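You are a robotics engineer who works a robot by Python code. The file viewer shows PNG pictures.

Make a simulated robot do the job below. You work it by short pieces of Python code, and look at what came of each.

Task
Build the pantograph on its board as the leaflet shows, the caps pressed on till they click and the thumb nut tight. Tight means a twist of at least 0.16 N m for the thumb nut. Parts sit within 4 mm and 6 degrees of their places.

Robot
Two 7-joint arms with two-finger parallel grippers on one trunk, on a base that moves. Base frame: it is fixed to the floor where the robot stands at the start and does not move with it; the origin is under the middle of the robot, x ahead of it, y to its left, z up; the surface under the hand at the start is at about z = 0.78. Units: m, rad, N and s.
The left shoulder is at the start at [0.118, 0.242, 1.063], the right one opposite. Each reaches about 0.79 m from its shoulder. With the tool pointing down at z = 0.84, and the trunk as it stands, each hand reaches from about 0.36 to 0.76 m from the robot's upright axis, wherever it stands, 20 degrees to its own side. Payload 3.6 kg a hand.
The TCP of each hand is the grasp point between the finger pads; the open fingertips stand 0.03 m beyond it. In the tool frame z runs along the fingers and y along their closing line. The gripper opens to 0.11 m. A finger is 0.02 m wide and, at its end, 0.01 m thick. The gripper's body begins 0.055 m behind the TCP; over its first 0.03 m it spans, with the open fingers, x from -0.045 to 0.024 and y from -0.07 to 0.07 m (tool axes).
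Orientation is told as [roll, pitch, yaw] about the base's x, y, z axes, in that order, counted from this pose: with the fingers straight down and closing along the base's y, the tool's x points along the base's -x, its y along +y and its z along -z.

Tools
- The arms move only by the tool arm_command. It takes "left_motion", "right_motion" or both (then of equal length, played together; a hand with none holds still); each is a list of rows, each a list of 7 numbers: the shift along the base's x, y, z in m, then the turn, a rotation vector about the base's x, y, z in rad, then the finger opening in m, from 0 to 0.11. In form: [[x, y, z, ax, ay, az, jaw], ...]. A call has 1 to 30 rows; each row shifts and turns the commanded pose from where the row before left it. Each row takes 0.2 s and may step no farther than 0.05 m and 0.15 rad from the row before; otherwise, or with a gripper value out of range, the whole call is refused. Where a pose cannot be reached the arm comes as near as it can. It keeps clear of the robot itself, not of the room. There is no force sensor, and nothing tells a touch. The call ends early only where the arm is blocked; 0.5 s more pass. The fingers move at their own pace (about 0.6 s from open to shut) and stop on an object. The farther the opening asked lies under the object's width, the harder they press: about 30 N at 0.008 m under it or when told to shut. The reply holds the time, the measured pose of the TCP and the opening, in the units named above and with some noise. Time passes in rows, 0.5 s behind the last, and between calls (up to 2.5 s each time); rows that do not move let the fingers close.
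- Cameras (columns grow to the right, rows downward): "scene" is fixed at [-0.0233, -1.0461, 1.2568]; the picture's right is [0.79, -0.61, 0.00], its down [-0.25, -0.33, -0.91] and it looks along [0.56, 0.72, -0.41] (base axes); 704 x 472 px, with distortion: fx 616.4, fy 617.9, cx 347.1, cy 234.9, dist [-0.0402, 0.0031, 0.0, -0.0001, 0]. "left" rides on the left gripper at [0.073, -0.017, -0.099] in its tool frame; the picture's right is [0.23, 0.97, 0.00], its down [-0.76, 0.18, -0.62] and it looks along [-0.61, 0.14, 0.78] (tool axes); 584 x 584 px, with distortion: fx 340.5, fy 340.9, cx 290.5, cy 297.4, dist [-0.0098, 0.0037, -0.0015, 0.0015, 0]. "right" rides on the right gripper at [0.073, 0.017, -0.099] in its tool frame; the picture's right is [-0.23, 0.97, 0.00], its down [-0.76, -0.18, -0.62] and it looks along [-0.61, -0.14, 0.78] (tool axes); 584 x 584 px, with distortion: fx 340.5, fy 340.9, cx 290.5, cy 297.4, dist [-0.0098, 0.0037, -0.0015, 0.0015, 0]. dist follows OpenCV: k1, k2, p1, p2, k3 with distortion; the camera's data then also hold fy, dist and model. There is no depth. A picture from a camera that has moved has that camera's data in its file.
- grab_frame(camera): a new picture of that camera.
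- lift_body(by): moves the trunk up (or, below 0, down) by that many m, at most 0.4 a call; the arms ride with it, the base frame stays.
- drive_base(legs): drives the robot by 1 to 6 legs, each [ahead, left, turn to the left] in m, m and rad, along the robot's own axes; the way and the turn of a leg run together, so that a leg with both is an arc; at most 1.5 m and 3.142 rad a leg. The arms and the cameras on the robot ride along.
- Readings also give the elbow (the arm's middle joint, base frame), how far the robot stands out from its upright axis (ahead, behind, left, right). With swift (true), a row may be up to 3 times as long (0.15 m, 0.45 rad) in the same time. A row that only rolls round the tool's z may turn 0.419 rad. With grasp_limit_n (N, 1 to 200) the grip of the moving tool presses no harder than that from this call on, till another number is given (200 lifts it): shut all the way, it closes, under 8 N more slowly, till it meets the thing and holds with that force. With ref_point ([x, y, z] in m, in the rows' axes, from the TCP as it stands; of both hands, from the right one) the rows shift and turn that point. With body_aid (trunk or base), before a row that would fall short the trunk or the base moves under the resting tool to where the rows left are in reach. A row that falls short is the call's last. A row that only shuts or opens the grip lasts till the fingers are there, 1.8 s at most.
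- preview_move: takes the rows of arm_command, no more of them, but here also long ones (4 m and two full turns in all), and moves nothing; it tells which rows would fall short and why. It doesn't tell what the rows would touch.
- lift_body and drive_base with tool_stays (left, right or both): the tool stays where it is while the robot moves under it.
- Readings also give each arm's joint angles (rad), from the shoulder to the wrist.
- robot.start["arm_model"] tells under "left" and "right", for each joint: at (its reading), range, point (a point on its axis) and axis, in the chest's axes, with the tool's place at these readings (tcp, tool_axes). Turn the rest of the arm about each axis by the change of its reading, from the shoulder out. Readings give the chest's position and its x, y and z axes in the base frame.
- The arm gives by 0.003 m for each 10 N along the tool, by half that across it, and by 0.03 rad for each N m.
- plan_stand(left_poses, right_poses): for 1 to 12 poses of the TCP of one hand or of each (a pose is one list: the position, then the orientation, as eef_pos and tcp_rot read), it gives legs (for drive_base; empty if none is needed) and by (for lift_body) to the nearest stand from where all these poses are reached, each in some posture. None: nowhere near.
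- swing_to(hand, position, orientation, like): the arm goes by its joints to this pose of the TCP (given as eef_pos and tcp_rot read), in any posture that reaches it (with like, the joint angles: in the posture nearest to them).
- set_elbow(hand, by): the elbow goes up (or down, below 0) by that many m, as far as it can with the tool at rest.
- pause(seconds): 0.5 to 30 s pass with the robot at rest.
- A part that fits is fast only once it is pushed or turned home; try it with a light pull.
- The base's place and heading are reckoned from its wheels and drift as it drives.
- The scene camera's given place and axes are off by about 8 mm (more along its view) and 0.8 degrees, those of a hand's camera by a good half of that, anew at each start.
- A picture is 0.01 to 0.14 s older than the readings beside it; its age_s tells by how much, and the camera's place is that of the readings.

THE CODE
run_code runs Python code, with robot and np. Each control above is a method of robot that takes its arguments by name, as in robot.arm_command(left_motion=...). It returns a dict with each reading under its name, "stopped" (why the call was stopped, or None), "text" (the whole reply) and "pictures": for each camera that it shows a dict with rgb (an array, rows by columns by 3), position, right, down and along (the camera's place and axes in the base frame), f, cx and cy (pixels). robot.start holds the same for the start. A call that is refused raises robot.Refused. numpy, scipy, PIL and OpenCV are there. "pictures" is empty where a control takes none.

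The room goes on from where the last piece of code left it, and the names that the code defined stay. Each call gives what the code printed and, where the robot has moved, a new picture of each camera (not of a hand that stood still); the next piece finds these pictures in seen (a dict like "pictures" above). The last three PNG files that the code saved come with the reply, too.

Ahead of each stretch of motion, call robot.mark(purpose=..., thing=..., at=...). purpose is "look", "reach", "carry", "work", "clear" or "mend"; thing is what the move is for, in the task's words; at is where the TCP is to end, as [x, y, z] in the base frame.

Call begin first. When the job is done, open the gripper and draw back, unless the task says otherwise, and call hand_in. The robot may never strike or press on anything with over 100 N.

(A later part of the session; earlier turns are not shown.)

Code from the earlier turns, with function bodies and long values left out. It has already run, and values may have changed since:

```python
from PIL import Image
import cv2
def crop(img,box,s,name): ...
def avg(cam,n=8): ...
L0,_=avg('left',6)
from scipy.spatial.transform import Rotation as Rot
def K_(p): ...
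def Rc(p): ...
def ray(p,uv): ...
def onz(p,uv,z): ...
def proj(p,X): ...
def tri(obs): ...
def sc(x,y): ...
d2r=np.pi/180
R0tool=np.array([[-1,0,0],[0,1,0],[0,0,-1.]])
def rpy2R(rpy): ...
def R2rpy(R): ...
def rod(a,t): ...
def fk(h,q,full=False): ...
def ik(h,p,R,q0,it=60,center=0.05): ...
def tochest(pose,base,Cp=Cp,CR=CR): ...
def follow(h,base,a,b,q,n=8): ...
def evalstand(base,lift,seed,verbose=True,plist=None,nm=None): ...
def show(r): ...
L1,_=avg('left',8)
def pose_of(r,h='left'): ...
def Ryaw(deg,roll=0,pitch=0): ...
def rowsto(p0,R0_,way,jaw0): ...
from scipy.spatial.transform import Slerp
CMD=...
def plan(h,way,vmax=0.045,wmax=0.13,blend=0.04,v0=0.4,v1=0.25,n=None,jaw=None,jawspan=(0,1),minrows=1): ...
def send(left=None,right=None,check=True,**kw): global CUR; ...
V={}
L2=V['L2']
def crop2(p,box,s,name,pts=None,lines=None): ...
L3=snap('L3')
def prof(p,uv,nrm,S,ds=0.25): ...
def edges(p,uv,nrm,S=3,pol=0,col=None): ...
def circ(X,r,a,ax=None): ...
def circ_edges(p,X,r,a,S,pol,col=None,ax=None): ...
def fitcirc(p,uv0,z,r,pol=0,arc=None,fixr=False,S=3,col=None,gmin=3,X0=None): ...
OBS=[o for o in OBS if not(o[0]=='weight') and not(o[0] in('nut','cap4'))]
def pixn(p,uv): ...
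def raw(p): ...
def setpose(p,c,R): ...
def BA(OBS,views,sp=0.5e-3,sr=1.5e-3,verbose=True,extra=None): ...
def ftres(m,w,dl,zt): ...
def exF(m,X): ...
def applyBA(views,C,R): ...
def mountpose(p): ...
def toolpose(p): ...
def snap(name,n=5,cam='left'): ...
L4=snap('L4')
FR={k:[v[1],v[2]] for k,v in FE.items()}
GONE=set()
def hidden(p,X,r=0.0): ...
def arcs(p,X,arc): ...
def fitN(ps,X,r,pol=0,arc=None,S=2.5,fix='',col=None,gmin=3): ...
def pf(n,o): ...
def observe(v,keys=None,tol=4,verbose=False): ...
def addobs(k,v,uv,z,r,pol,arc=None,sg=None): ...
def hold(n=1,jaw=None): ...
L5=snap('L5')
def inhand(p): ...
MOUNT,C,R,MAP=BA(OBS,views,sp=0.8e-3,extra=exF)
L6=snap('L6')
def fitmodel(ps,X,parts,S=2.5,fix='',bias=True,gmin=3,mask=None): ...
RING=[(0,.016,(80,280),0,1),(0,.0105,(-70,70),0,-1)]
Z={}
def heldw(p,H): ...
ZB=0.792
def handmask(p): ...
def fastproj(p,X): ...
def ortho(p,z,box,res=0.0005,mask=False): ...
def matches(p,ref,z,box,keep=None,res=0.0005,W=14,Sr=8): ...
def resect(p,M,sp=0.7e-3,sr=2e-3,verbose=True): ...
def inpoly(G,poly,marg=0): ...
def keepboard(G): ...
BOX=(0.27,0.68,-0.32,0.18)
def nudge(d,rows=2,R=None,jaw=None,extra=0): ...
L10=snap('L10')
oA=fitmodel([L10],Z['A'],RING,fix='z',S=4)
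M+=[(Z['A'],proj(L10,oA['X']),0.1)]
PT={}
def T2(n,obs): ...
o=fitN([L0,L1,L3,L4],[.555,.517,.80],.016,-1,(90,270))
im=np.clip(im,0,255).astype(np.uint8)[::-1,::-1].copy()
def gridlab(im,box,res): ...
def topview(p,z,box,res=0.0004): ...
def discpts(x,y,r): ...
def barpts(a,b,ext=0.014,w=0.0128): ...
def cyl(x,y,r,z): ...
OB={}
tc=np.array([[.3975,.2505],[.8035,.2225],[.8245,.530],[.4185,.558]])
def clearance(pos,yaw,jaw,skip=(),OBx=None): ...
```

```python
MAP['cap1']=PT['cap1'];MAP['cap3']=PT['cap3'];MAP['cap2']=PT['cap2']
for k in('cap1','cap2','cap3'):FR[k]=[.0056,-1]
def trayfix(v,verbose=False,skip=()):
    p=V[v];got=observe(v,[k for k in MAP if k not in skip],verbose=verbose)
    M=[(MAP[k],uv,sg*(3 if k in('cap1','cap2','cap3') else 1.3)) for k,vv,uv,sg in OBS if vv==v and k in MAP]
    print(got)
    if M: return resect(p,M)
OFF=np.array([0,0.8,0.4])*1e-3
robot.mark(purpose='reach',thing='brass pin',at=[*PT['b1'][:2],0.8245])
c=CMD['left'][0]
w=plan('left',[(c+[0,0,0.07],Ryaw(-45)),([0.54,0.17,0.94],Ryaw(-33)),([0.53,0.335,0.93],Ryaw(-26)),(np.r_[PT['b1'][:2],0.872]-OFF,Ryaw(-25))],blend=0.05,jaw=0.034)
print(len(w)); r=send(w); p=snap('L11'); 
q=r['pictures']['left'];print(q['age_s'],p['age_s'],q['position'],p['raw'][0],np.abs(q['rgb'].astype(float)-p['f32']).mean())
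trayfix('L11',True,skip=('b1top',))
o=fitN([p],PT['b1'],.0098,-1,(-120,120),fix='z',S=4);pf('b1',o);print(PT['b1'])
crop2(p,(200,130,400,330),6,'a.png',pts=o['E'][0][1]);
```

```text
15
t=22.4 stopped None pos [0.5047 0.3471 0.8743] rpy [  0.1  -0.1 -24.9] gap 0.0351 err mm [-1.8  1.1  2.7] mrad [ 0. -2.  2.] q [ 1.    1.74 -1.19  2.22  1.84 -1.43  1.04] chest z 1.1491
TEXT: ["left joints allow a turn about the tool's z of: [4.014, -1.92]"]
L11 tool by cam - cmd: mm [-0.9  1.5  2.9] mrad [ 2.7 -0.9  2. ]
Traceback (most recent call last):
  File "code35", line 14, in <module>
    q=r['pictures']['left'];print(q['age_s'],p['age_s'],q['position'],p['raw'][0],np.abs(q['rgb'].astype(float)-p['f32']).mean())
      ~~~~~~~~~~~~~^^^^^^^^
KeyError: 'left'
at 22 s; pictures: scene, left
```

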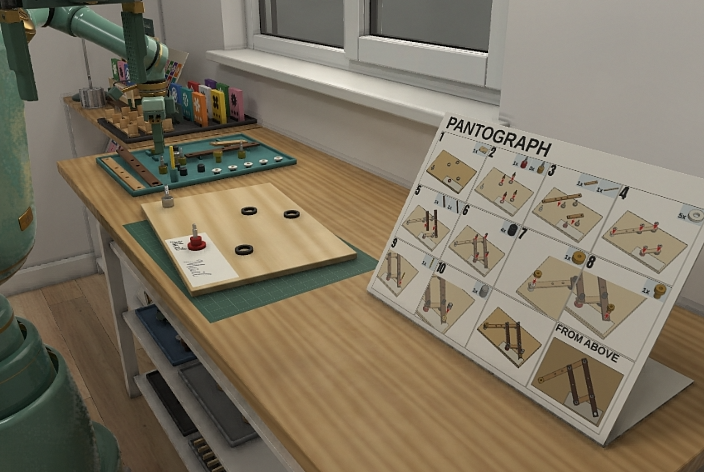

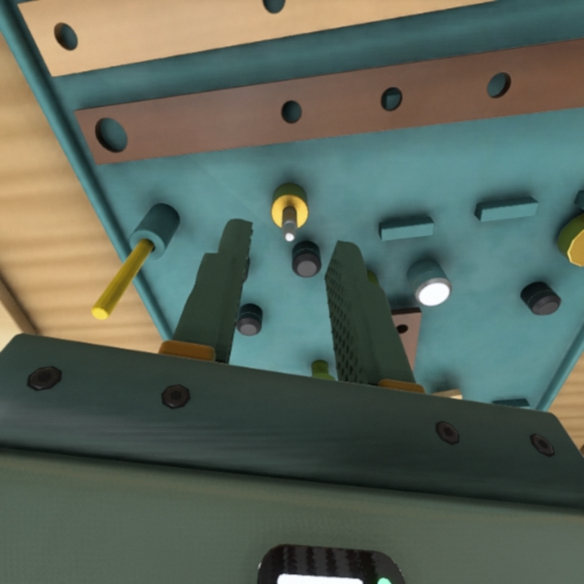

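```python
q=dict(seen['left']);print(q['age_s'],p['age_s'],q['position'],p['raw'][0],np.abs(q['rgb'].astype(float)-p['f32']).mean())
p2=snap('L11b');print(p2['age_s'],p2['raw'][0])
def shift(a,b,box=(0,0,584,200)):
    A=a['f32'].mean(2)[box[1]:box[3],box[0]:box[2]].astype(np.float32);B=b['f32'].mean(2)[box[1]:box[3],box[0]:box[2]].astype(np.float32)
    w=np.eye(2,3,dtype=np.float32);cv2.findTransformECC(A,B,w,cv2.MOTION_TRANSLATION);return w[:,2]
q['f32']=q['rgb'].astype(np.float32)
print(shift(p,p2),shift(p,q))
for v in('L11','L11b'):
    trayfix(v,False,skip=('b1top',))
    o=fitN([V[v]],PT['b1'],.0098,-1,(-120,120),fix='z',S=4);pf('b1',o);print(PT['b1'])
```

```text
0.114 0.114 [0.432  0.3628 0.9737] [0.432  0.3628 0.9737] 6.7830958344942225
L11b tool by cam - cmd: mm [-0.9  1.5  2.9] mrad [ 2.7 -0.9  2. ]
0.114 [0.432  0.3628 0.9737]
[-0.0003  0.001 ] [0.102 0.119]
['ld0', 'ld1', 'ld2', 'ld3', 'll0', 'cap3', 'cap2']
resect n 7 med px 0.25 moved [ 0.2 -0.  -1.  -0.9 -0.3  0.7] | tool-cmd [-0.62  1.43  1.95] [ 1.8 -1.2  2.7]
b1 [506.81 346.75 802.86] r 9.52 rms 0.32 61
[0.5065 0.3468 0.8029]
['ld0', 'ld1', 'ld2', 'ld3', 'll0', 'cap3', 'cap2']
resect n 7 med px 0.24 moved [ 0.2 -0.  -1.  -0.9 -0.3  0.7] | tool-cmd [-0.62  1.43  1.95] [ 1.8 -1.2  2.7]
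b1 [506.8  346.74 802.86] r 9.52 rms 0.32 61
[0.5065 0.3468 0.8029]
at 22 s; pictures: none, as the robot has not moved
```

```python
OFF=np.array([-0.3,1.0,0.7])*1e-3
def pin_inhand(p,zfloor=0.7856):
    t,Rt=toolpose(p);h=inhand(p);zf=zfloor-t[2]
    a=fitN([h],[0,0,zf],.01,0,(-60,60),fix='zr',S=4);a=fitN([h],a['X'],.01,0,(-60,60),fix='zr');pf('bot',a)
    b=fitN([h],a['X']+[0,0,.0175],.0098,0,[(-60,60),(115,135),(-135,-115)],fix='zr');pf('top',b)
    c=fitN([h],a['X']+[0,0,.043],.002,-1,fix='z');pf('tip',c)
    return a['X'],b['X'],c['X']
g=np.r_[o['X'][:2],0.8245]-OFF
w=plan('left',[(g,Ryaw(-25))],vmax=0.02)
w+=[(g,Ryaw(-25),0.014)]
send(w); p=snap('L12');trayfix('L12',skip=('b1top',))
HP=pin_inhand(p);GONE|={'b1','b1top'}
crop2(p,(230,200,350,320),8,'a.png');
```

```text
t=24.4 stopped None pos [0.5073 0.3471 0.8252] rpy [  0.1   0.  -24.9] gap 0.0187 err mm [0.2 1.4 1.4] mrad [ 1. -0.  2.] q [ 0.92  1.66 -1.26  2.16  1.69 -1.3   1.03] chest z 1.1491
TEXT: ["left joints allow a turn about the tool's z of: [4.014, -1.92]"]
L12 tool by cam - cmd: mm [0.6 0.7 1.6] mrad [ 1.9 -0.1  1.3]
['ld0', 'ld1', 'ld2', 'sda']
resect n 4 med px 0.05 moved [-1.   0.2 -0.7  0.1  1.   1.3] | tool-cmd [-0.5   0.94  0.85] [1.9 0.9 2.6]
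bot [  0.65   0.12 -39.05] r 10.00 rms 0.17 30
top [  0.17   0.29 -21.55] r 9.80 rms 0.21 30
tip [0.96 0.45 3.95] r 1.92 rms 0.31 60
at 24 s; pictures: scene, left, a.png
```

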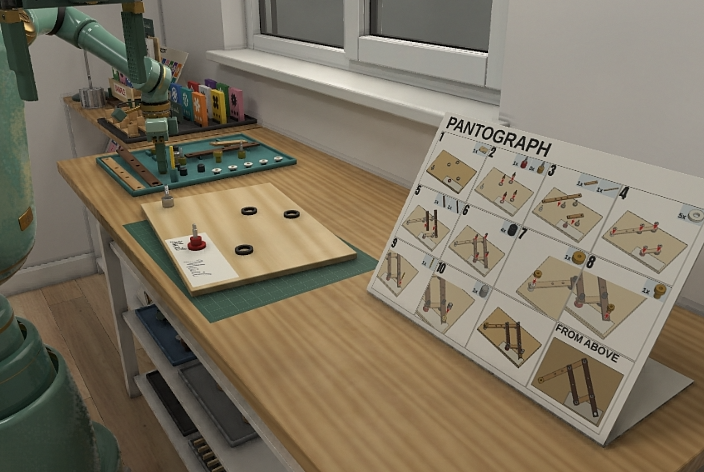

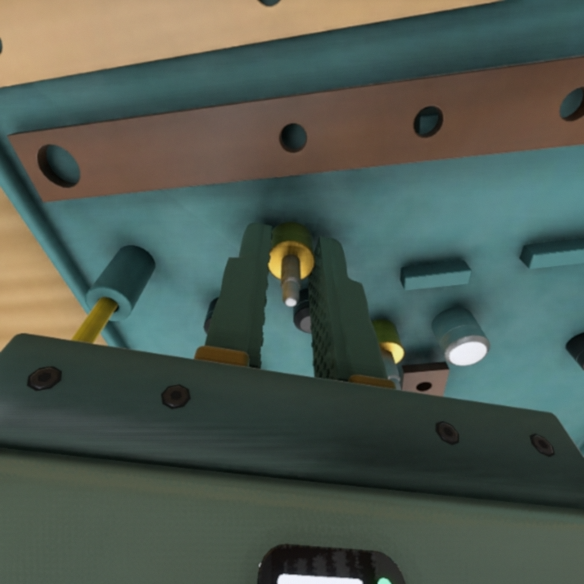

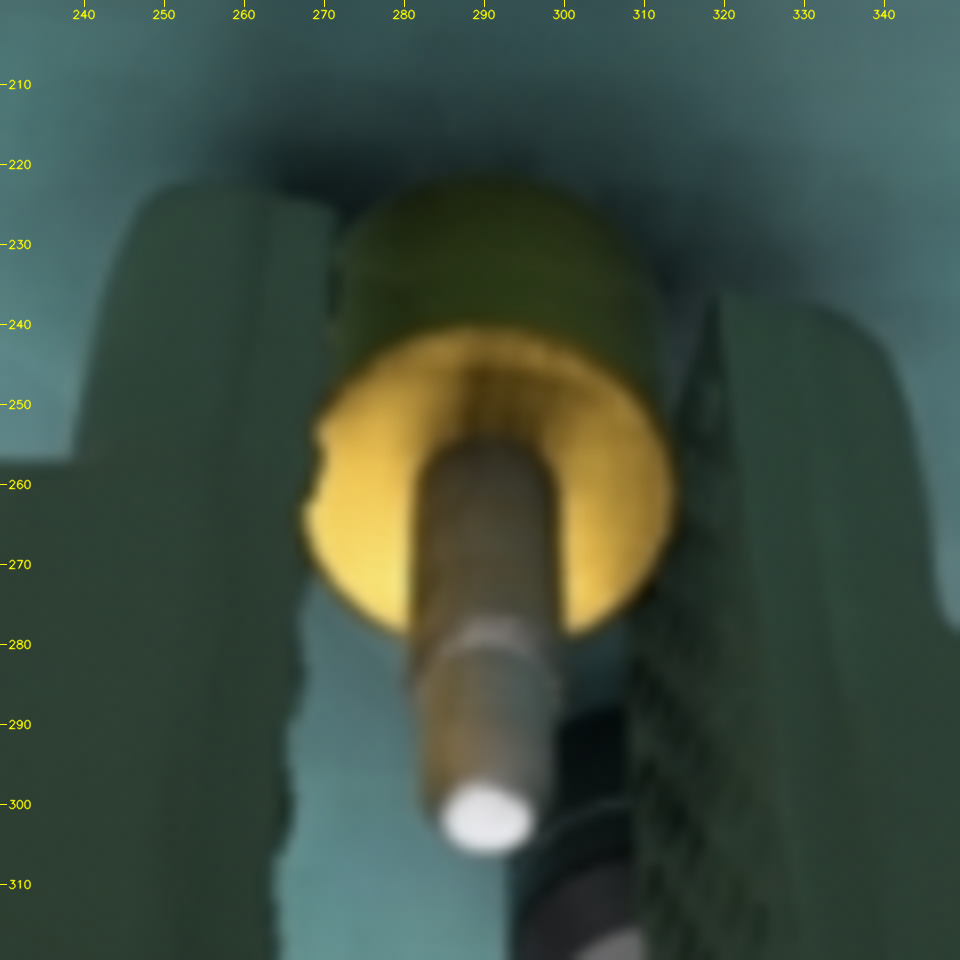

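```python
HB=np.array([0.6,0.25,-39.05])*1e-3
Z['C']=Z['T']+Z['B']-Z['A']
def cmdfor(X,H,R): return np.array(X)-R@R0tool.T@np.array(H)-OFF
robot.mark(purpose='carry',thing='brass pin',at=[*Z['C'][:2],0.831])
c=CMD['left'][0];g=cmdfor([*Z['C'][:2],0.803],HB,Ryaw(-45))
w=plan('left',[(c+[0,0,0.06],Ryaw(-25)),([0.56,0.28,0.94],Ryaw(-28)),([0.52,0.0,0.93],Ryaw(-38)),(g+[0.005,0.01,0.05],Ryaw(-45)),(g,Ryaw(-45))],blend=0.06)
w+=[w[-1]]
print(len(w)); send(w); p=snap('L13')
M=matches(p,L6,ZB,BOX,keepboard);e=resect(p,M,sp=1.5e-3)
pf('C bottom',fitN([p],Z['C']-[0,0,.005],.016,0,(-60,75),fix='zr',S=4))
print('C',Z['C'],'diff',(Z['C']-heldw(p,HB))*1e3)
pin_inhand(p,toolpose(p)[0][2]+HB[2])
crop2(p,(240,190,345,320),8,'a.png');
```

```text
18
t=29.0 stopped None pos [ 0.4305 -0.1728  0.8427] rpy [  0.1   0.2 -45.1] gap 0.0187 err mm [-0.1  1.   1.3] mrad [ 4.  2. -2.] q [ 1.32 -0.03 -1.28  1.18  1.74 -2.05  1.55] chest z 1.1477
TEXT: ["left joints allow a turn about the tool's z of: [4.538, -1.396]"]
L13 tool by cam - cmd: mm [0.8 1.2 0.4] mrad [ 2.7  2.8 -1.6]
resect n 4 med px 0.32 moved [-0.5  0.3 -1.1  0.1  0.1  1.2] | tool-cmd [ 0.36  1.57 -0.75] [ 2.8  2.8 -0.4]
C bottom [ 431.03 -172.77  792.  ] r 16.00 rms 0.13 33
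C [ 0.4309 -0.173   0.797 ] diff [-0.5482 -0.6813 -4.5451]
bot [  0.33   0.28 -39.05] r 10.00 rms 0.21 31
top [  1.     0.49 -21.55] r 9.80 rms 0.38 30
tip [0.28 0.13 3.95] r 1.65 rms 0.23 48
at 29 s; pictures: scene, left, a.png
```

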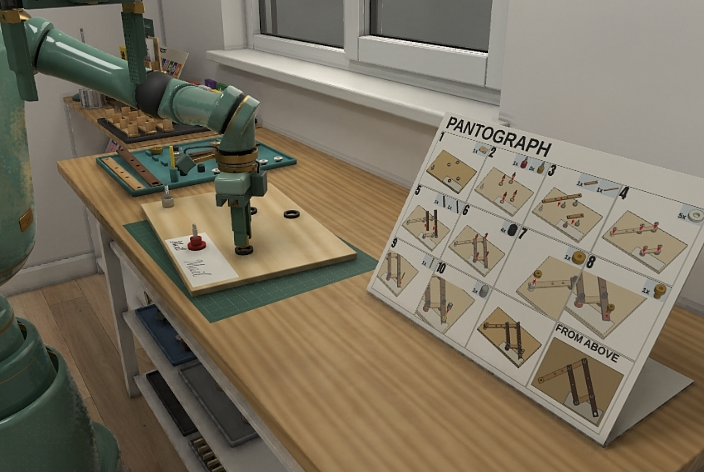

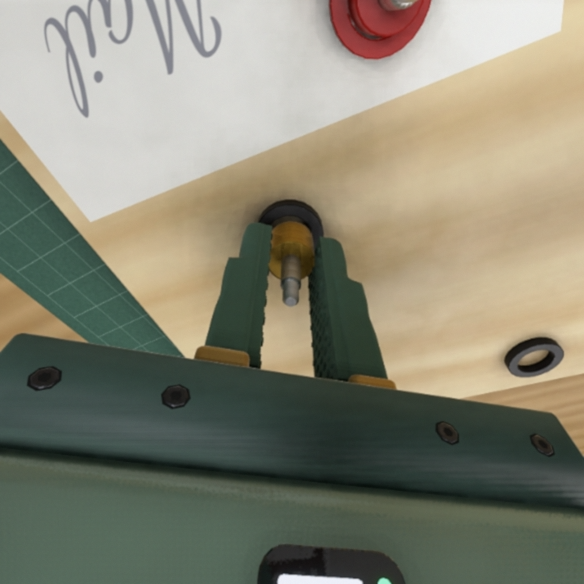

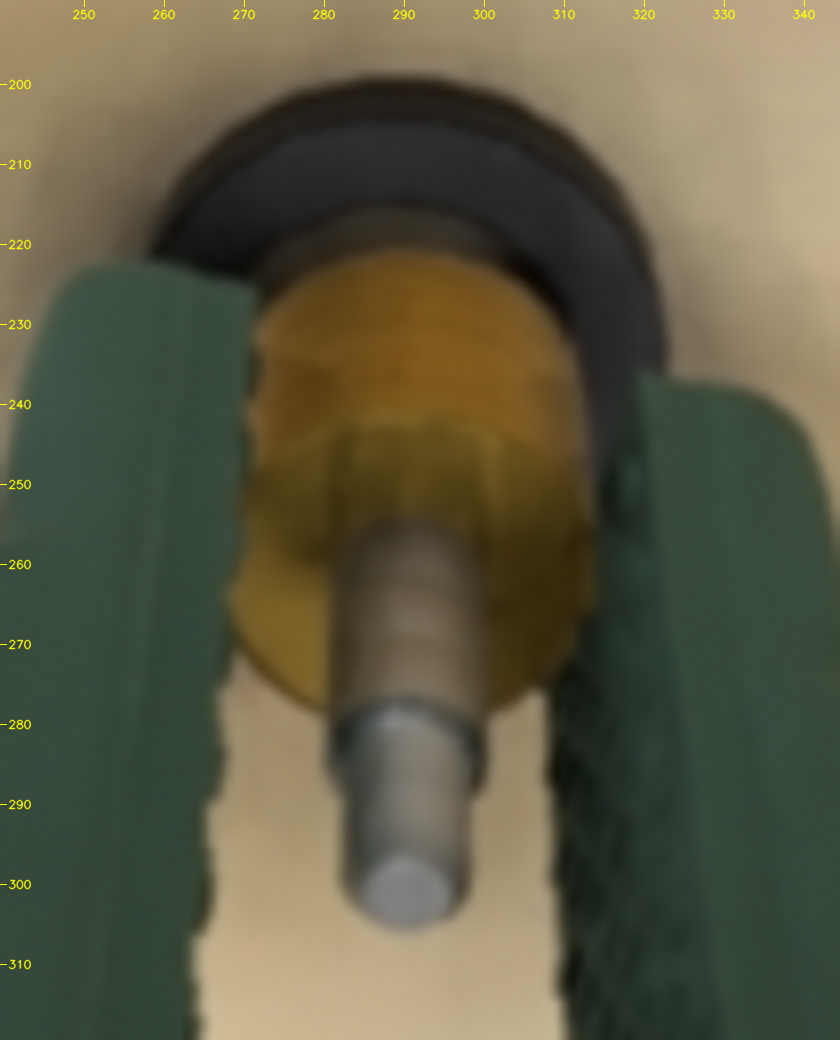

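```python
FILLED={'T'}
def maskfn(p,e):
    if 'hm' not in p: p['hm']=handmask(p)
    i=np.clip(np.round(e).astype(int),0,583);return p['hm'][i[:,1],i[:,0]]==0
def ringobs(p,keys,verbose=True):
    M=[]
    for k in keys:
        uv=proj(p,Z[k])
        if not(-10<uv[0]<594 and -10<uv[1]<400) or hidden(p,Z[k],0.0) and min(uv)>5: continue
        d=p['position']-Z[k];steep=np.linalg.norm(d[:2])/d[2]<0.3
        if k not in FILLED: parts=RING
        elif steep: parts=[(0,.016,(90,270),0,1),(-.005,.016,(-80,80),0,1)]
        else: parts=[(-.005,.016,(-85,85),0,1)]
        try: o=fitmodel([p],Z[k],parts,fix='z',S=3,bias=False,mask=maskfn)
        except Exception as ex: continue
        if verbose: print('  ring',k,np.round((o['X']-Z[k])*1e3,2),'rms %.2f'%o['rms'],o['n'])
        if o['n']>25 and o['rms']<0.3: M.append((Z[k],proj(p,o['X']),0.15))
    return M
BREF=[L6]
def boardfix(p,rings='TABC',extra=[],verbose=True):
    M=[]
    for ref in BREF: M+=matches(p,ref,ZB,BOX,keepboard)
    M+=ringobs(p,rings,verbose)+list(extra)
    if 'prior' not in p:
        t,Rt=toolpose(p);tc_=0.25*(t+OFFB-OFF)+0.75*(p['cmd'][0]+OFFB);setpose(p,p['position']+tc_-t,Rc(p))
    return resect(p,M)
OFFB=np.array([0.2,1.3,-0.6])*1e-3
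BREF=[L6,L10]
del p['prior']
boardfix(p,'TB')
o=fitN([p],Z['C']-[0,0,.005],.016,0,(-60,75),fix='zr');pf('C bottom',o)
o2=fitN([p],Z['C'],.0105,0,(-45,45),fix='zr',S=1.5);pf('C inner',o2)
HB=np.array([0.4,0.25,-39.05])*1e-3
d=np.r_[o['X'][:2],0.797]-heldw(p,HB);print(d*1e3)
```

```text
ring T [-0.37  0.41  0.  ] rms 0.14 39
  ring B [0.48 0.49 0.  ] rms 0.10 88
resect n 9 med px 0.18 moved [-0.   0.1 -0.2 -1.  -0.3 -1.1] | tool-cmd [ 0.34  1.38 -1.08] [ 1.9  2.6 -1.5]
C bottom [ 430.92 -172.93  792.  ] r 16.00 rms 0.15 33
C inner [ 431.11 -172.85  797.  ] r 10.50 rms 0.22 21
[-0.3631 -0.4989 -4.2156]
at 29 s; pictures: none, as the robot has not moved
```

```python
def seq(steps,jaw=None):
    c,R,j=CMD['left'];out=[]
    for s in steps:
        c=c+np.array(s[:3],float);out.append((c,R,j if jaw is None else jaw))
    return out
send(seq([[d[0],d[1],d[2]+0.0015],[0,0,-0.0015],[0,0,-0.0025],[0,0,-0.002],[0,0,0]])); p=snap('L14');boardfix(p,'TB')
print('diff',(np.r_[o['X'][:2],0.797]-heldw(p,HB))*1e3)
print('in-hand shift',shift(V['L13'],p,(275,285,305,312)))
crop2(p,(240,190,345,320),8,'a.png');
```

```text
t=30.1 stopped None pos [ 0.4298 -0.1728  0.8377] rpy [  0.1   0.3 -45.1] gap 0.0187 err mm [-0.4  1.5  5.1] mrad [ 5.  4. -2.] q [ 1.31 -0.04 -1.28  1.17  1.72 -2.04  1.54] chest z 1.1478
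TEXT: ["left joints allow a turn about the tool's z of: [4.538, -1.396]"]
L14 tool by cam - cmd: mm [-0.4  0.8  3.7] mrad [ 1.6  4.2 -2.3]
  ring T [ 0.11 -0.22  0.  ] rms 0.12 40
  ring B [ 1.55 -0.34  0.  ] rms 0.11 88
resect n 9 med px 0.29 moved [-1.   0.2  2.7 -0.8 -0.6  0.1] | tool-cmd [-0.77  1.41  2.94] [ 0.7  3.5 -2.2]
diff [1.1454 0.0125 0.4727]
in-hand shift [0.021  0.0702]
at 30 s; pictures: scene, left, a.png
```

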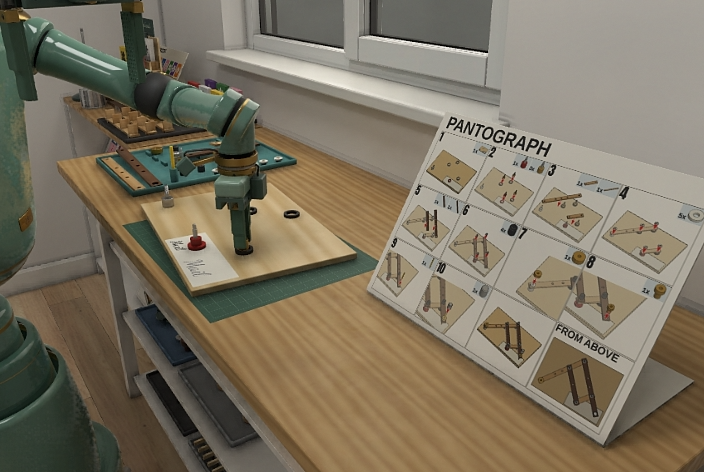

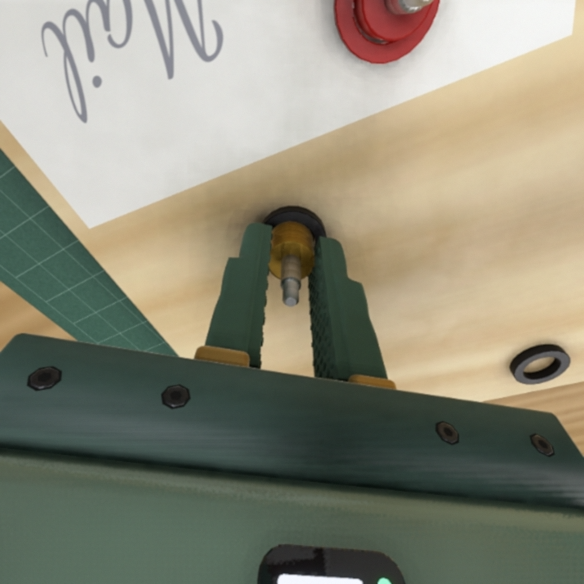

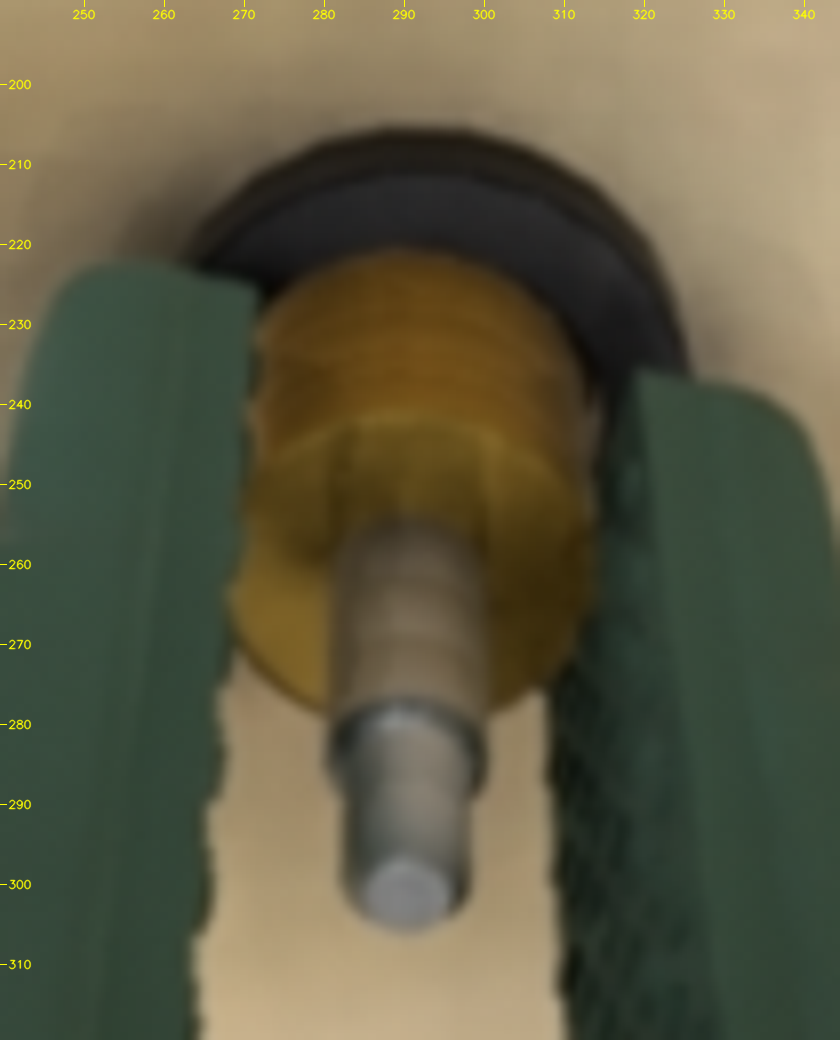

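```python
robot.mark(purpose='mend',thing='brass pin',at=[*Z['C'][:2],0.831])
XC=np.r_[o['X'][:2],0.797]
send(seq([[0.0003,0,0.0025],[0.0006,0,0],[0,0,0]])); p=snap('L15');boardfix(p,'TB')
print('diff',(XC-heldw(p,HB))*1e3)
crop2(p,(240,190,345,320),8,'a.png');
```

```text
t=30.8 stopped None pos [ 0.4307 -0.1729  0.8361] rpy [  0.1   0.2 -45.1] gap 0.0187 err mm [-0.4  1.4  1. ] mrad [ 4.  2. -2.] q [ 1.31 -0.03 -1.28  1.17  1.72 -2.04  1.54] chest z 1.1487
TEXT: ["left joints allow a turn about the tool's z of: [4.538, -1.396]"]
L15 tool by cam - cmd: mm [0.3 0.3 1.1] mrad [ 1.3  5.1 -2. ]
  ring T [ 0.86 -0.77  0.  ] rms 0.14 41
  ring B [ 2.62 -0.89  0.  ] rms 0.11 88
resect n 8 med px 0.22 moved [-1.1  0.3  0.2  0.1 -1.4  0.1] | tool-cmd [-0.64  1.45 -0.22] [ 1.4  3.7 -1.9]
diff [ 0.1234 -0.0539  1.1397]
at 31 s; pictures: scene, a.png
```

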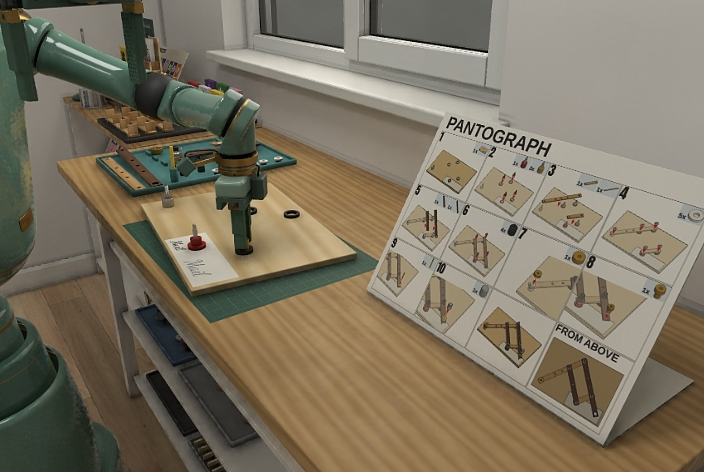

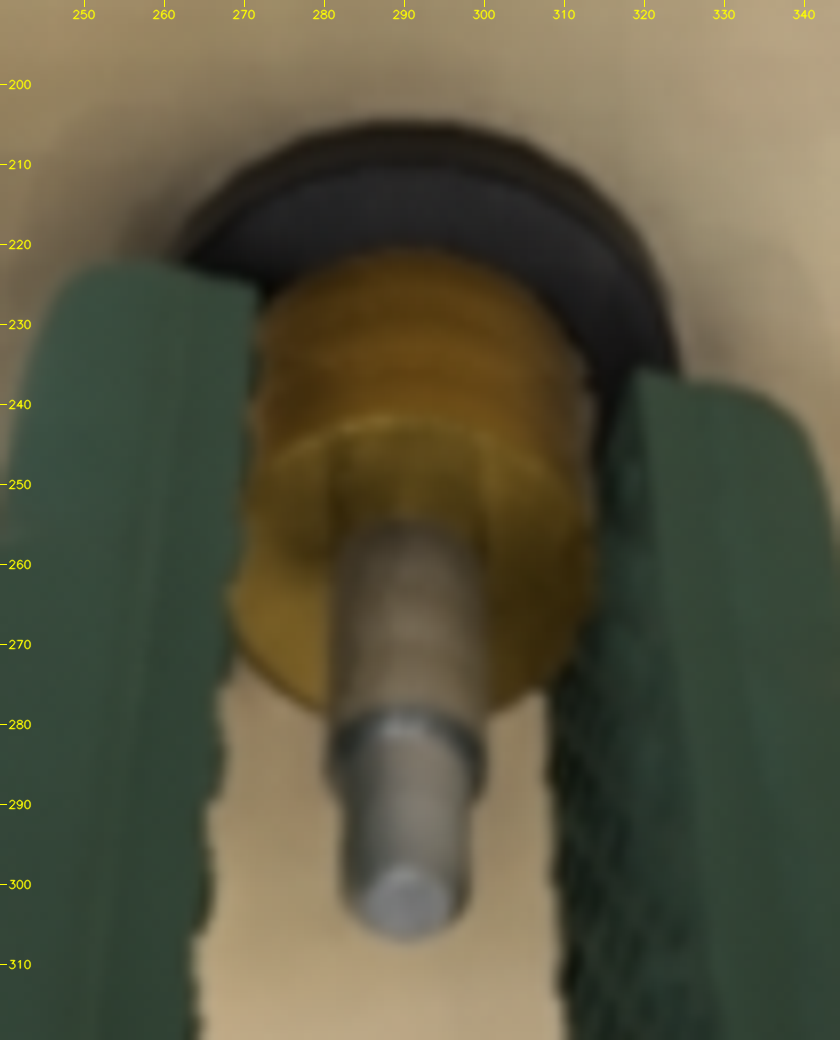

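```python
send(seq([[0.00035,-0.0003,0],[0,0,-0.0015],[0,0,-0.0015],[0,0,0]])); p=snap('L16');boardfix(p,'TB',verbose=False)
print('diff',(XC-heldw(p,HB))*1e3)
crop2(p,(240,190,345,320),8,'a.png');
```

```text
t=31.9 stopped None pos [ 0.4313 -0.1736  0.8326] rpy [  0.1   0.2 -45.1] gap 0.0187 err mm [-0.2  1.   0.5] mrad [ 4.  1. -2.] q [ 1.31 -0.04 -1.28  1.16  1.71 -2.03  1.53] chest z 1.1487
TEXT: ["left joints allow a turn about the tool's z of: [4.538, -1.396]"]
L16 tool by cam - cmd: mm [-0.4  1.3 -0.2] mrad [ 1.1  2.2 -1.2]
resect n 8 med px 0.19 moved [-0.9 -0.2  0.4 -1.  -0.3 -0.4] | tool-cmd [-0.74  1.04 -0.39] [ 0.1  1.9 -1.6]
diff [-0.196   0.7109  4.3035]
at 32 s; pictures: scene, left, a.png
```

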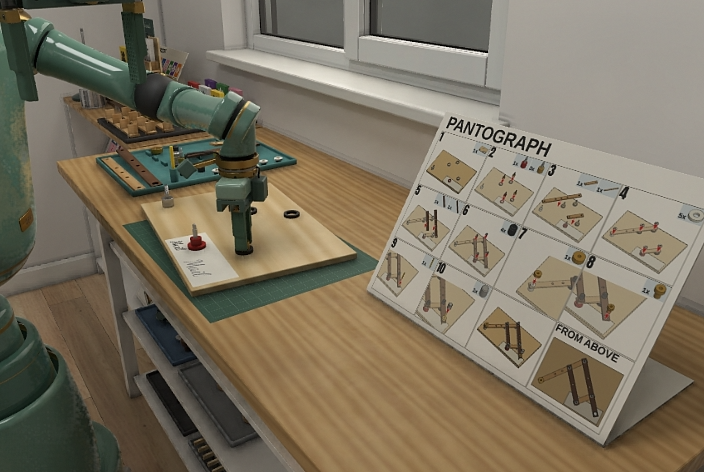

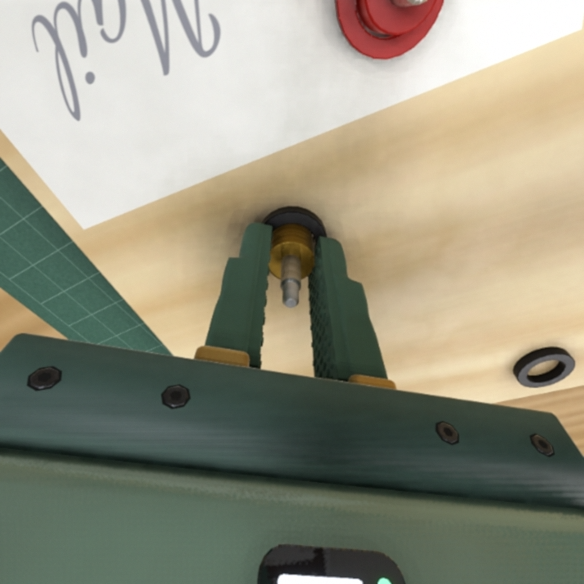

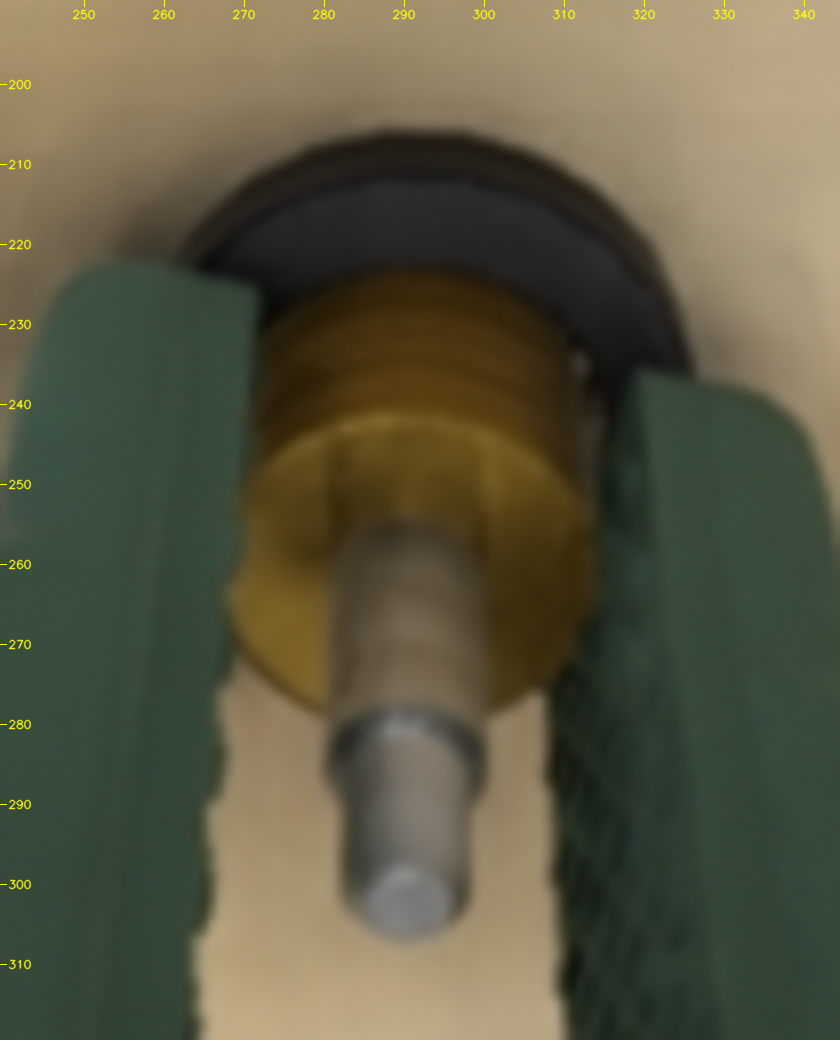

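```python
FILLED|={'C'}
robot.mark(purpose='clear',thing='brass pin',at=[*Z['C'][:2],0.89])
send(seq([[0,0,-0.0004]])+[(CMD['left'][0]+[0,0,-0.0004],CMD['left'][1],0.034)]*2); p=snap('L17');boardfix(p,'TB',verbose=False)
pf('top',fitN([p],Z['C']+[0,0,.0125],.0099,0,(-140,140),fix='z'));print(Z['C'])
print([(y,)+clearance(np.r_[PT['b2'][:2],.8245],y,.030,['b2']) for y in range(-135,-99,5)])
crop2(p,(240,190,345,320),8,'a.png');
```

```text
t=32.8 stopped None pos [ 0.4299 -0.175   0.8322] rpy [  0.1   0.2 -45.1] gap 0.0337 err mm [-1.6 -0.4  0.5] mrad [ 4.  1. -2.] q [ 1.3  -0.04 -1.28  1.16  1.71 -2.02  1.53] chest z 1.1488
TEXT: ["left joints allow a turn about the tool's z of: [4.538, -1.396]"]
L17 tool by cam - cmd: mm [-0.2  0.8 -0.3] mrad [ 1.5  2.8 -1.3]
resect n 8 med px 0.17 moved [-0.9 -0.2  0.1 -0.8 -0.7 -0.3] | tool-cmd [-0.64  0.91 -0.69] [ 0.7  2.1 -1.7]
top [ 430.31 -172.93  809.5 ] r 9.92 rms 0.25 65
[ 0.4309 -0.173   0.797 ]
[(-135, np.float64(7.4), 'weight'), (-130, np.float64(8.4), 'rest0'), (-125, np.float64(9.0), 'rest0'), (-120, np.float64(9.3), 'sd'), (-115, np.float64(7.8), 'sd'), (-110, np.float64(6.5), 'sd'), (-105, np.float64(5.0), 'sd'), (-100, np.float64(3.5), 'sd')]
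at 33 s; pictures: scene, left, a.png
```

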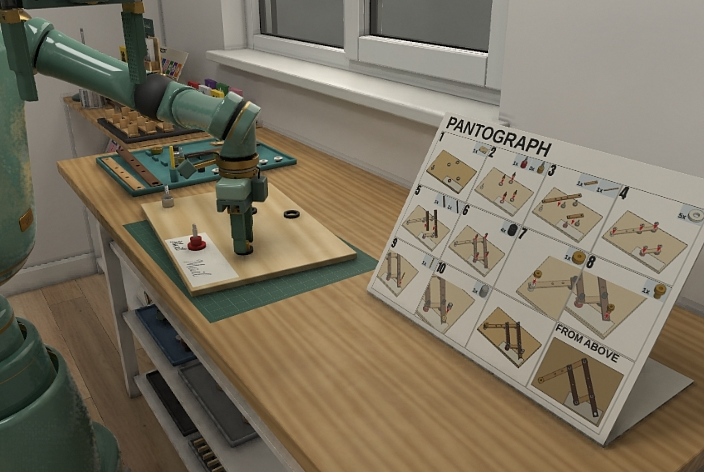

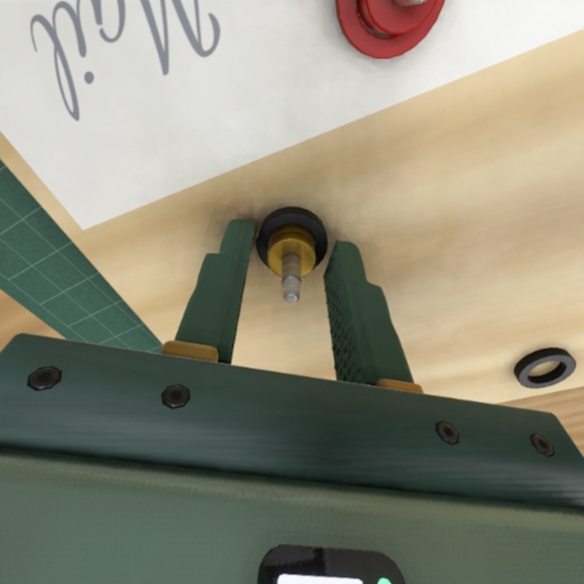

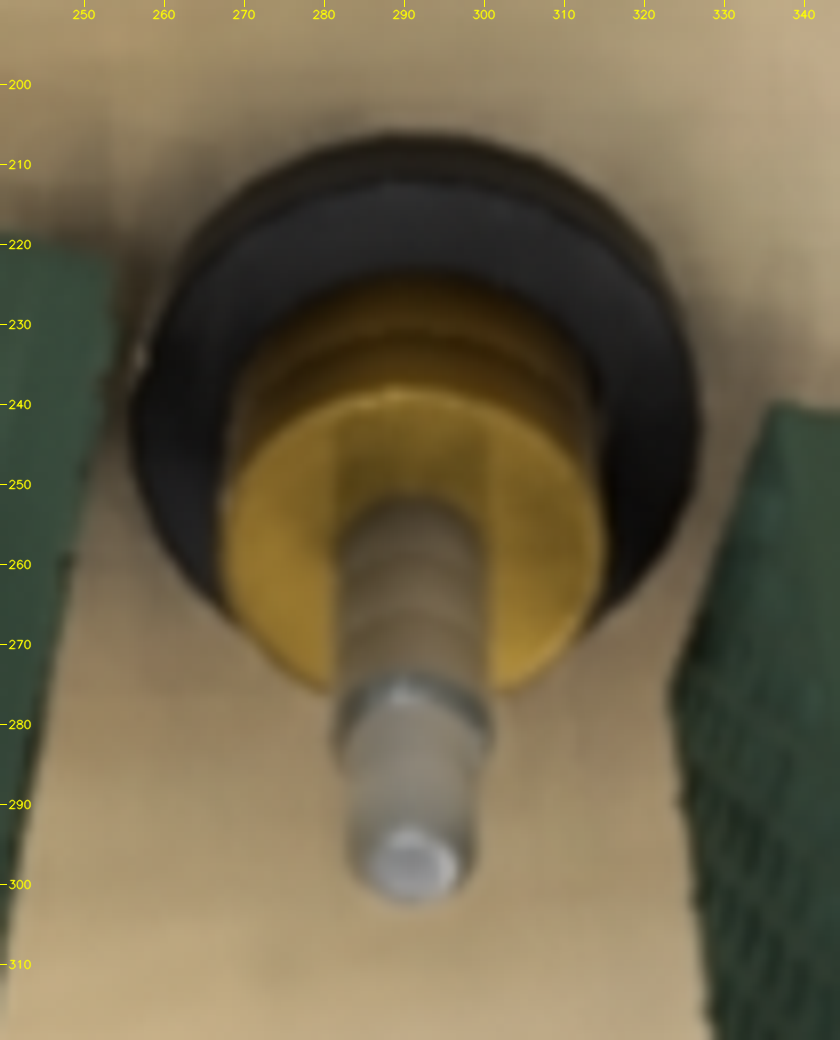

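```python
NV=[17]
def nxt(): NV[0]+=1;return 'L%d'%NV[0]
def look(n=5):
    v=nxt();p=snap(v,n);p['name']=v;return p
def to_tray(X,yaw,jaw,zh=0.872,rise=0.07,settle=1,via=None):
    c,R,j=CMD['left'];y0=R2rpy(R)[2]/d2r;g=np.r_[X[:2],zh]-OFF
    way=[(c+[0,0,rise],R)]
    mid=np.array([max(0.55,0.5*(c[0]+g[0])),0.17,0.94]) if via is None else np.array(via)
    way+=[(mid,Ryaw(0.45*y0+0.55*yaw)),(g+[0.003,-0.01,0.05],Ryaw(yaw)),(g,Ryaw(yaw))]
    w=plan('left',way,blend=0.05,jaw=jaw,jawspan=(0.2,0.7));w+=[w[-1]]*settle
    return w
def grab_pin(k,yaw):
    p=look();trayfix(p['name'],skip=(k+'top',))
    o=fitN([p],PT[k],.0098,-1,(-120,120),fix='z',S=4);pf(k,o)
    assert np.linalg.norm(o['X']-PT[k])<0.003 and o['rms']<0.45 and abs(o['r']-.0097)<0.0006,'not as mapped'
    g=np.r_[o['X'][:2],0.8245]-OFF
    w=plan('left',[(g,Ryaw(yaw))],vmax=0.02)+[(g,Ryaw(yaw),0.014)]
    send(w);p=look();trayfix(p['name'],skip=(k+'top',));GONE.update({k,k+'top'})
    return p,pin_inhand(p)
robot.mark(purpose='reach',thing='brass pin',at=[*PT['b2'][:2],0.8245])
send(to_tray(PT['b2'],-115,0.031))
p,HP=grab_pin('b2',-115)
crop2(p,(230,200,350,320),8,'a.png');crop2(V['L18'],(0,0,584,420),2.5,'b.png');
```

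```text
t=37.3 stopped None pos [0.5726 0.3821 0.8736] rpy [  -0.2    0.  -114.9] gap 0.0317 err mm [-0.6 -0.1  2.3] mrad [1. 3. 1.] q [ 0.56  1.71 -0.75  1.93  1.96 -1.39 -0.79] chest z 1.1483
TEXT: ["left joints allow a turn about the tool's z of: [2.094, -4.712]"]
L18 tool by cam - cmd: mm [-0.3  0.8  2.1] mrad [ 1.3  2.  -1. ]
['ld1', 'ld2', 'ld3', 'll1', 'll2', 'sda', 'sdb', 'sleeve', 'w3', 'w4', 'cap1']
resect n 11 med px 0.18 moved [-0.3  0.1 -1.1 -1.6  1.4  1.1] | tool-cmd [-0.69  0.75  1.13] [-0.2  3.3  0.1]
b2 [572.9  382.99 803.05] r 9.84 rms 0.28 57
t=39.2 stopped None pos [0.574  0.3842 0.8253] rpy [  -0.3   -0.1 -114.9] gap 0.0188 err mm [0.8 2.2 1.5] mrad [1. 5. 1.] q [ 0.52  1.63 -0.8   1.87  1.84 -1.31 -0.82] chest z 1.1483
TEXT: ["left joints allow a turn about the tool's z of: [2.094, -3.84]"]
L19 tool by cam - cmd: mm [ 0.6  1.1 -0.1] mrad [1.4 3.9 0.9]
['ld1', 'ld2', 'sda', 'sleeve']
resect n 4 med px 0.38 moved [-0.9  0.6  0.4 -0.3  0.6 -0.4] | tool-cmd [-0.39  1.71  0.31] [1.1 4.5 0.5]
bot [  1.12   0.29 -38.51] r 10.00 rms 0.18 30
top [  0.58   0.7  -21.01] r 9.80 rms 0.43 32
tip [0.52 0.12 4.49] r 2.02 rms 0.33 59
at 39 s; pictures: scene, left, a.png, b.png
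```

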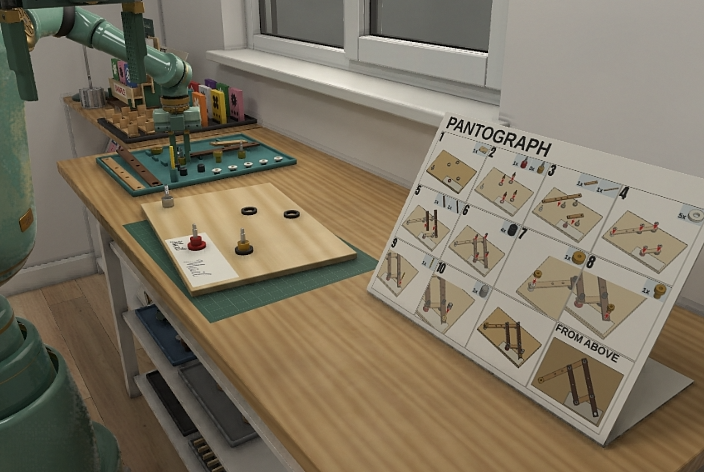

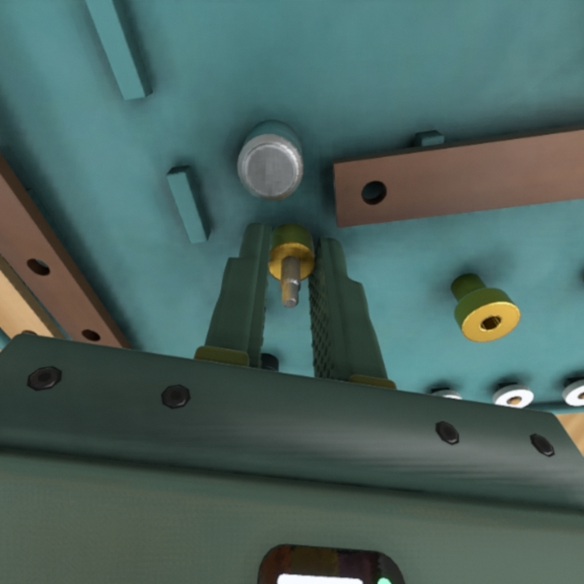

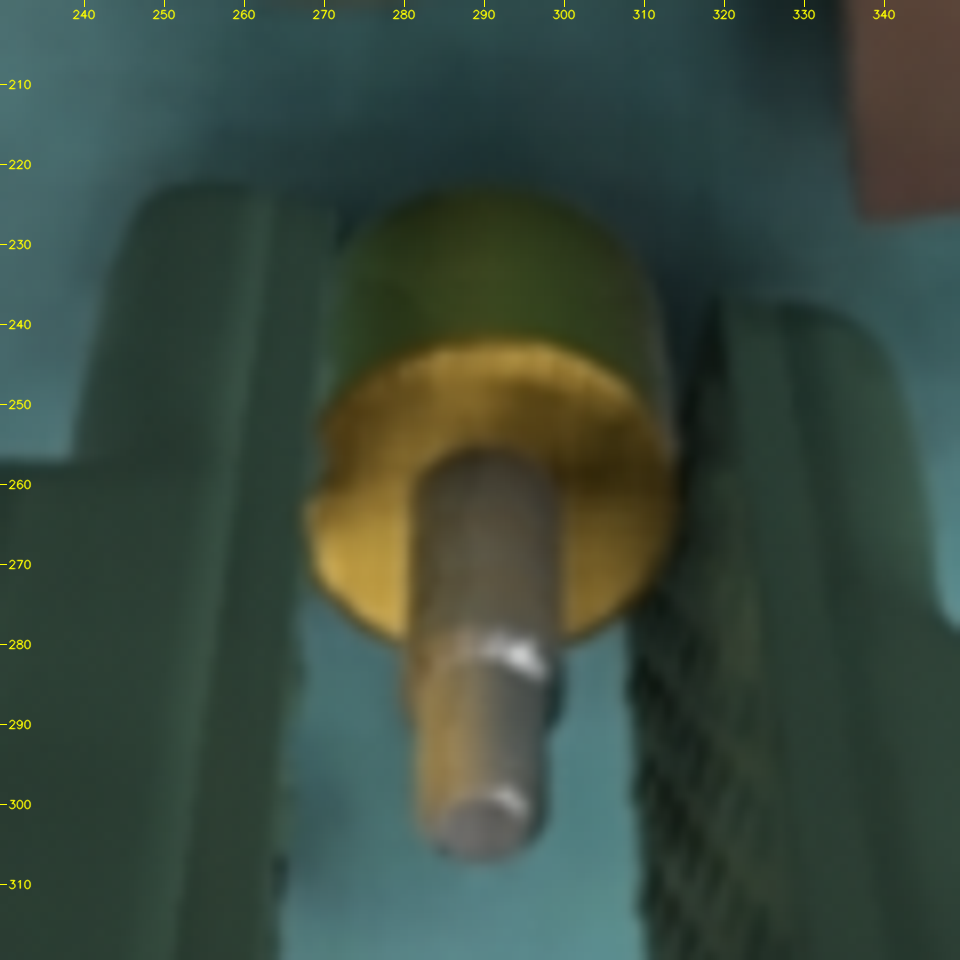

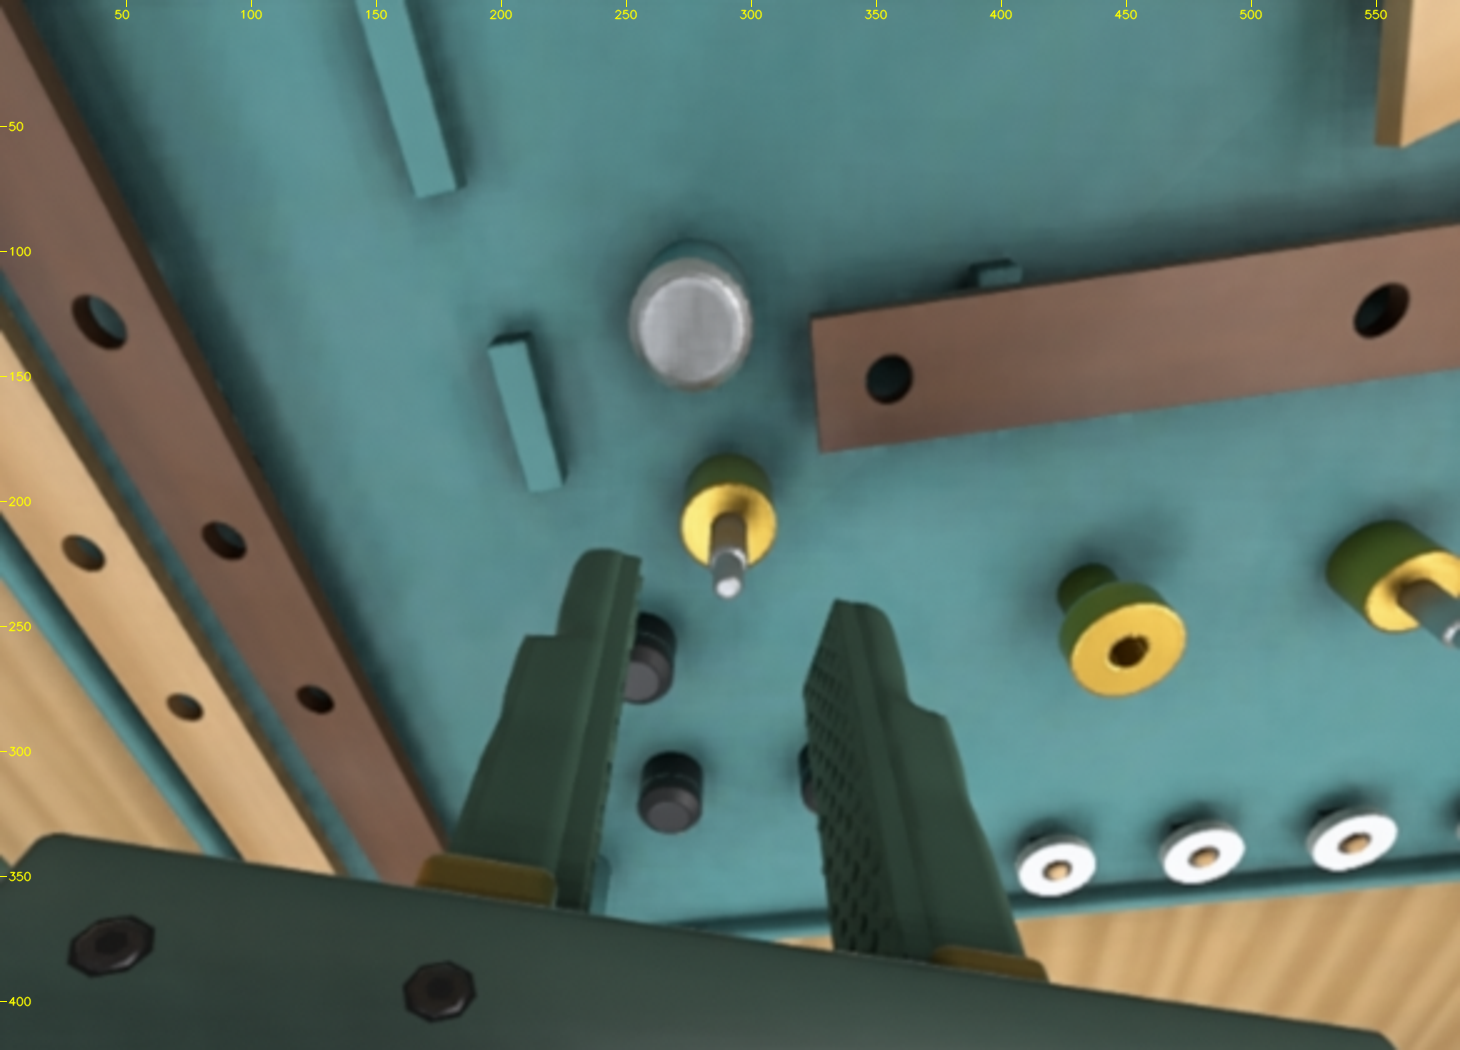

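```python
OFFB=np.array([-0.4,1.2,-0.5])*1e-3
def cmdB(X,H,R): return np.array(X)-R@R0tool.T@np.array(H)-OFFB
def to_board(g,R,rise=0.06,slow=(0.006,0.004,0.002),via=None,ztop=0.935,blend=0.05,over=0.045):
    c,R0_,j=CMD['left'];sl=Slerp([0,1],Rot.from_matrix([R0_,R]));g1=g+[0,0,sum(slow)]
    mid=np.array([max(0.565,0.5*(c[0]+g[0])),0.22,ztop]) if via is None else np.array(via)
    way=[(c+[0,0,rise],R0_),(mid,sl(0.45).as_matrix()),(g1+[0,0,over],R),(g1,R)]
    w=plan('left',way,blend=blend,v1=0.15)
    for s in slow: w.append((w[-1][0]-[0,0,s],R,j))
    return w+[w[-1]]
HB=np.array([0.8,0.25,-38.6])*1e-3
robot.mark(purpose='carry',thing='brass pin',at=[*Z['A'][:2],0.831])
R=Ryaw(-100);w=to_board(cmdB([*Z['A'][:2],0.7995],HB,R),R);print(len(w));send(w);p=look();boardfix(p,'TCB')
o=fitN([p],Z['A']-[0,0,.005],.016,0,(-60,75),fix='zr',S=4);pf('A bottom',o);print(Z['A'])
HP=pin_inhand(p,toolpose(p)[0][2]+HB[2])
print('diff',(np.r_[o['X'][:2],0.797]-heldw(p,HP[0]))*1e3)
crop2(p,(240,190,345,320),8,'a.png');
```

```text
17
t=43.0 stopped None pos [ 0.5333 -0.0193  0.8401] rpy [  -0.1   -0.1 -100.2] gap 0.0188 err mm [2.  0.1 1.5] mrad [-1.  2. -4.] q [ 1.12  0.43 -0.99  1.56  1.79 -2.26  0.49] chest z 1.1482
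TEXT: ["left joints allow a turn about the tool's z of: [3.665, -2.618]"]
L20 tool by cam - cmd: mm [1.  0.6 1.6] mrad [-1.9  2.  -4.1]
resect n 3 med px 0.07 moved [-0.3 -0.1  0.4 -0.6  0.7 -0.1] | tool-cmd [-0.42  0.89  0.2 ] [-2.5  2.7 -4.2]
A bottom [530.34 -19.77 792.  ] r 16.00 rms 0.12 33
[ 0.531 -0.019  0.797]
bot [ -0.53  -0.91 -38.6 ] r 10.00 rms 0.18 22
top [  0.55  -0.14 -21.1 ] r 9.80 rms 0.42 24
tip [0.51 0.33 4.4 ] r 1.82 rms 0.33 55
diff [ 0.3467 -1.869  -3.1999]
at 43 s; pictures: scene, left, a.png
```

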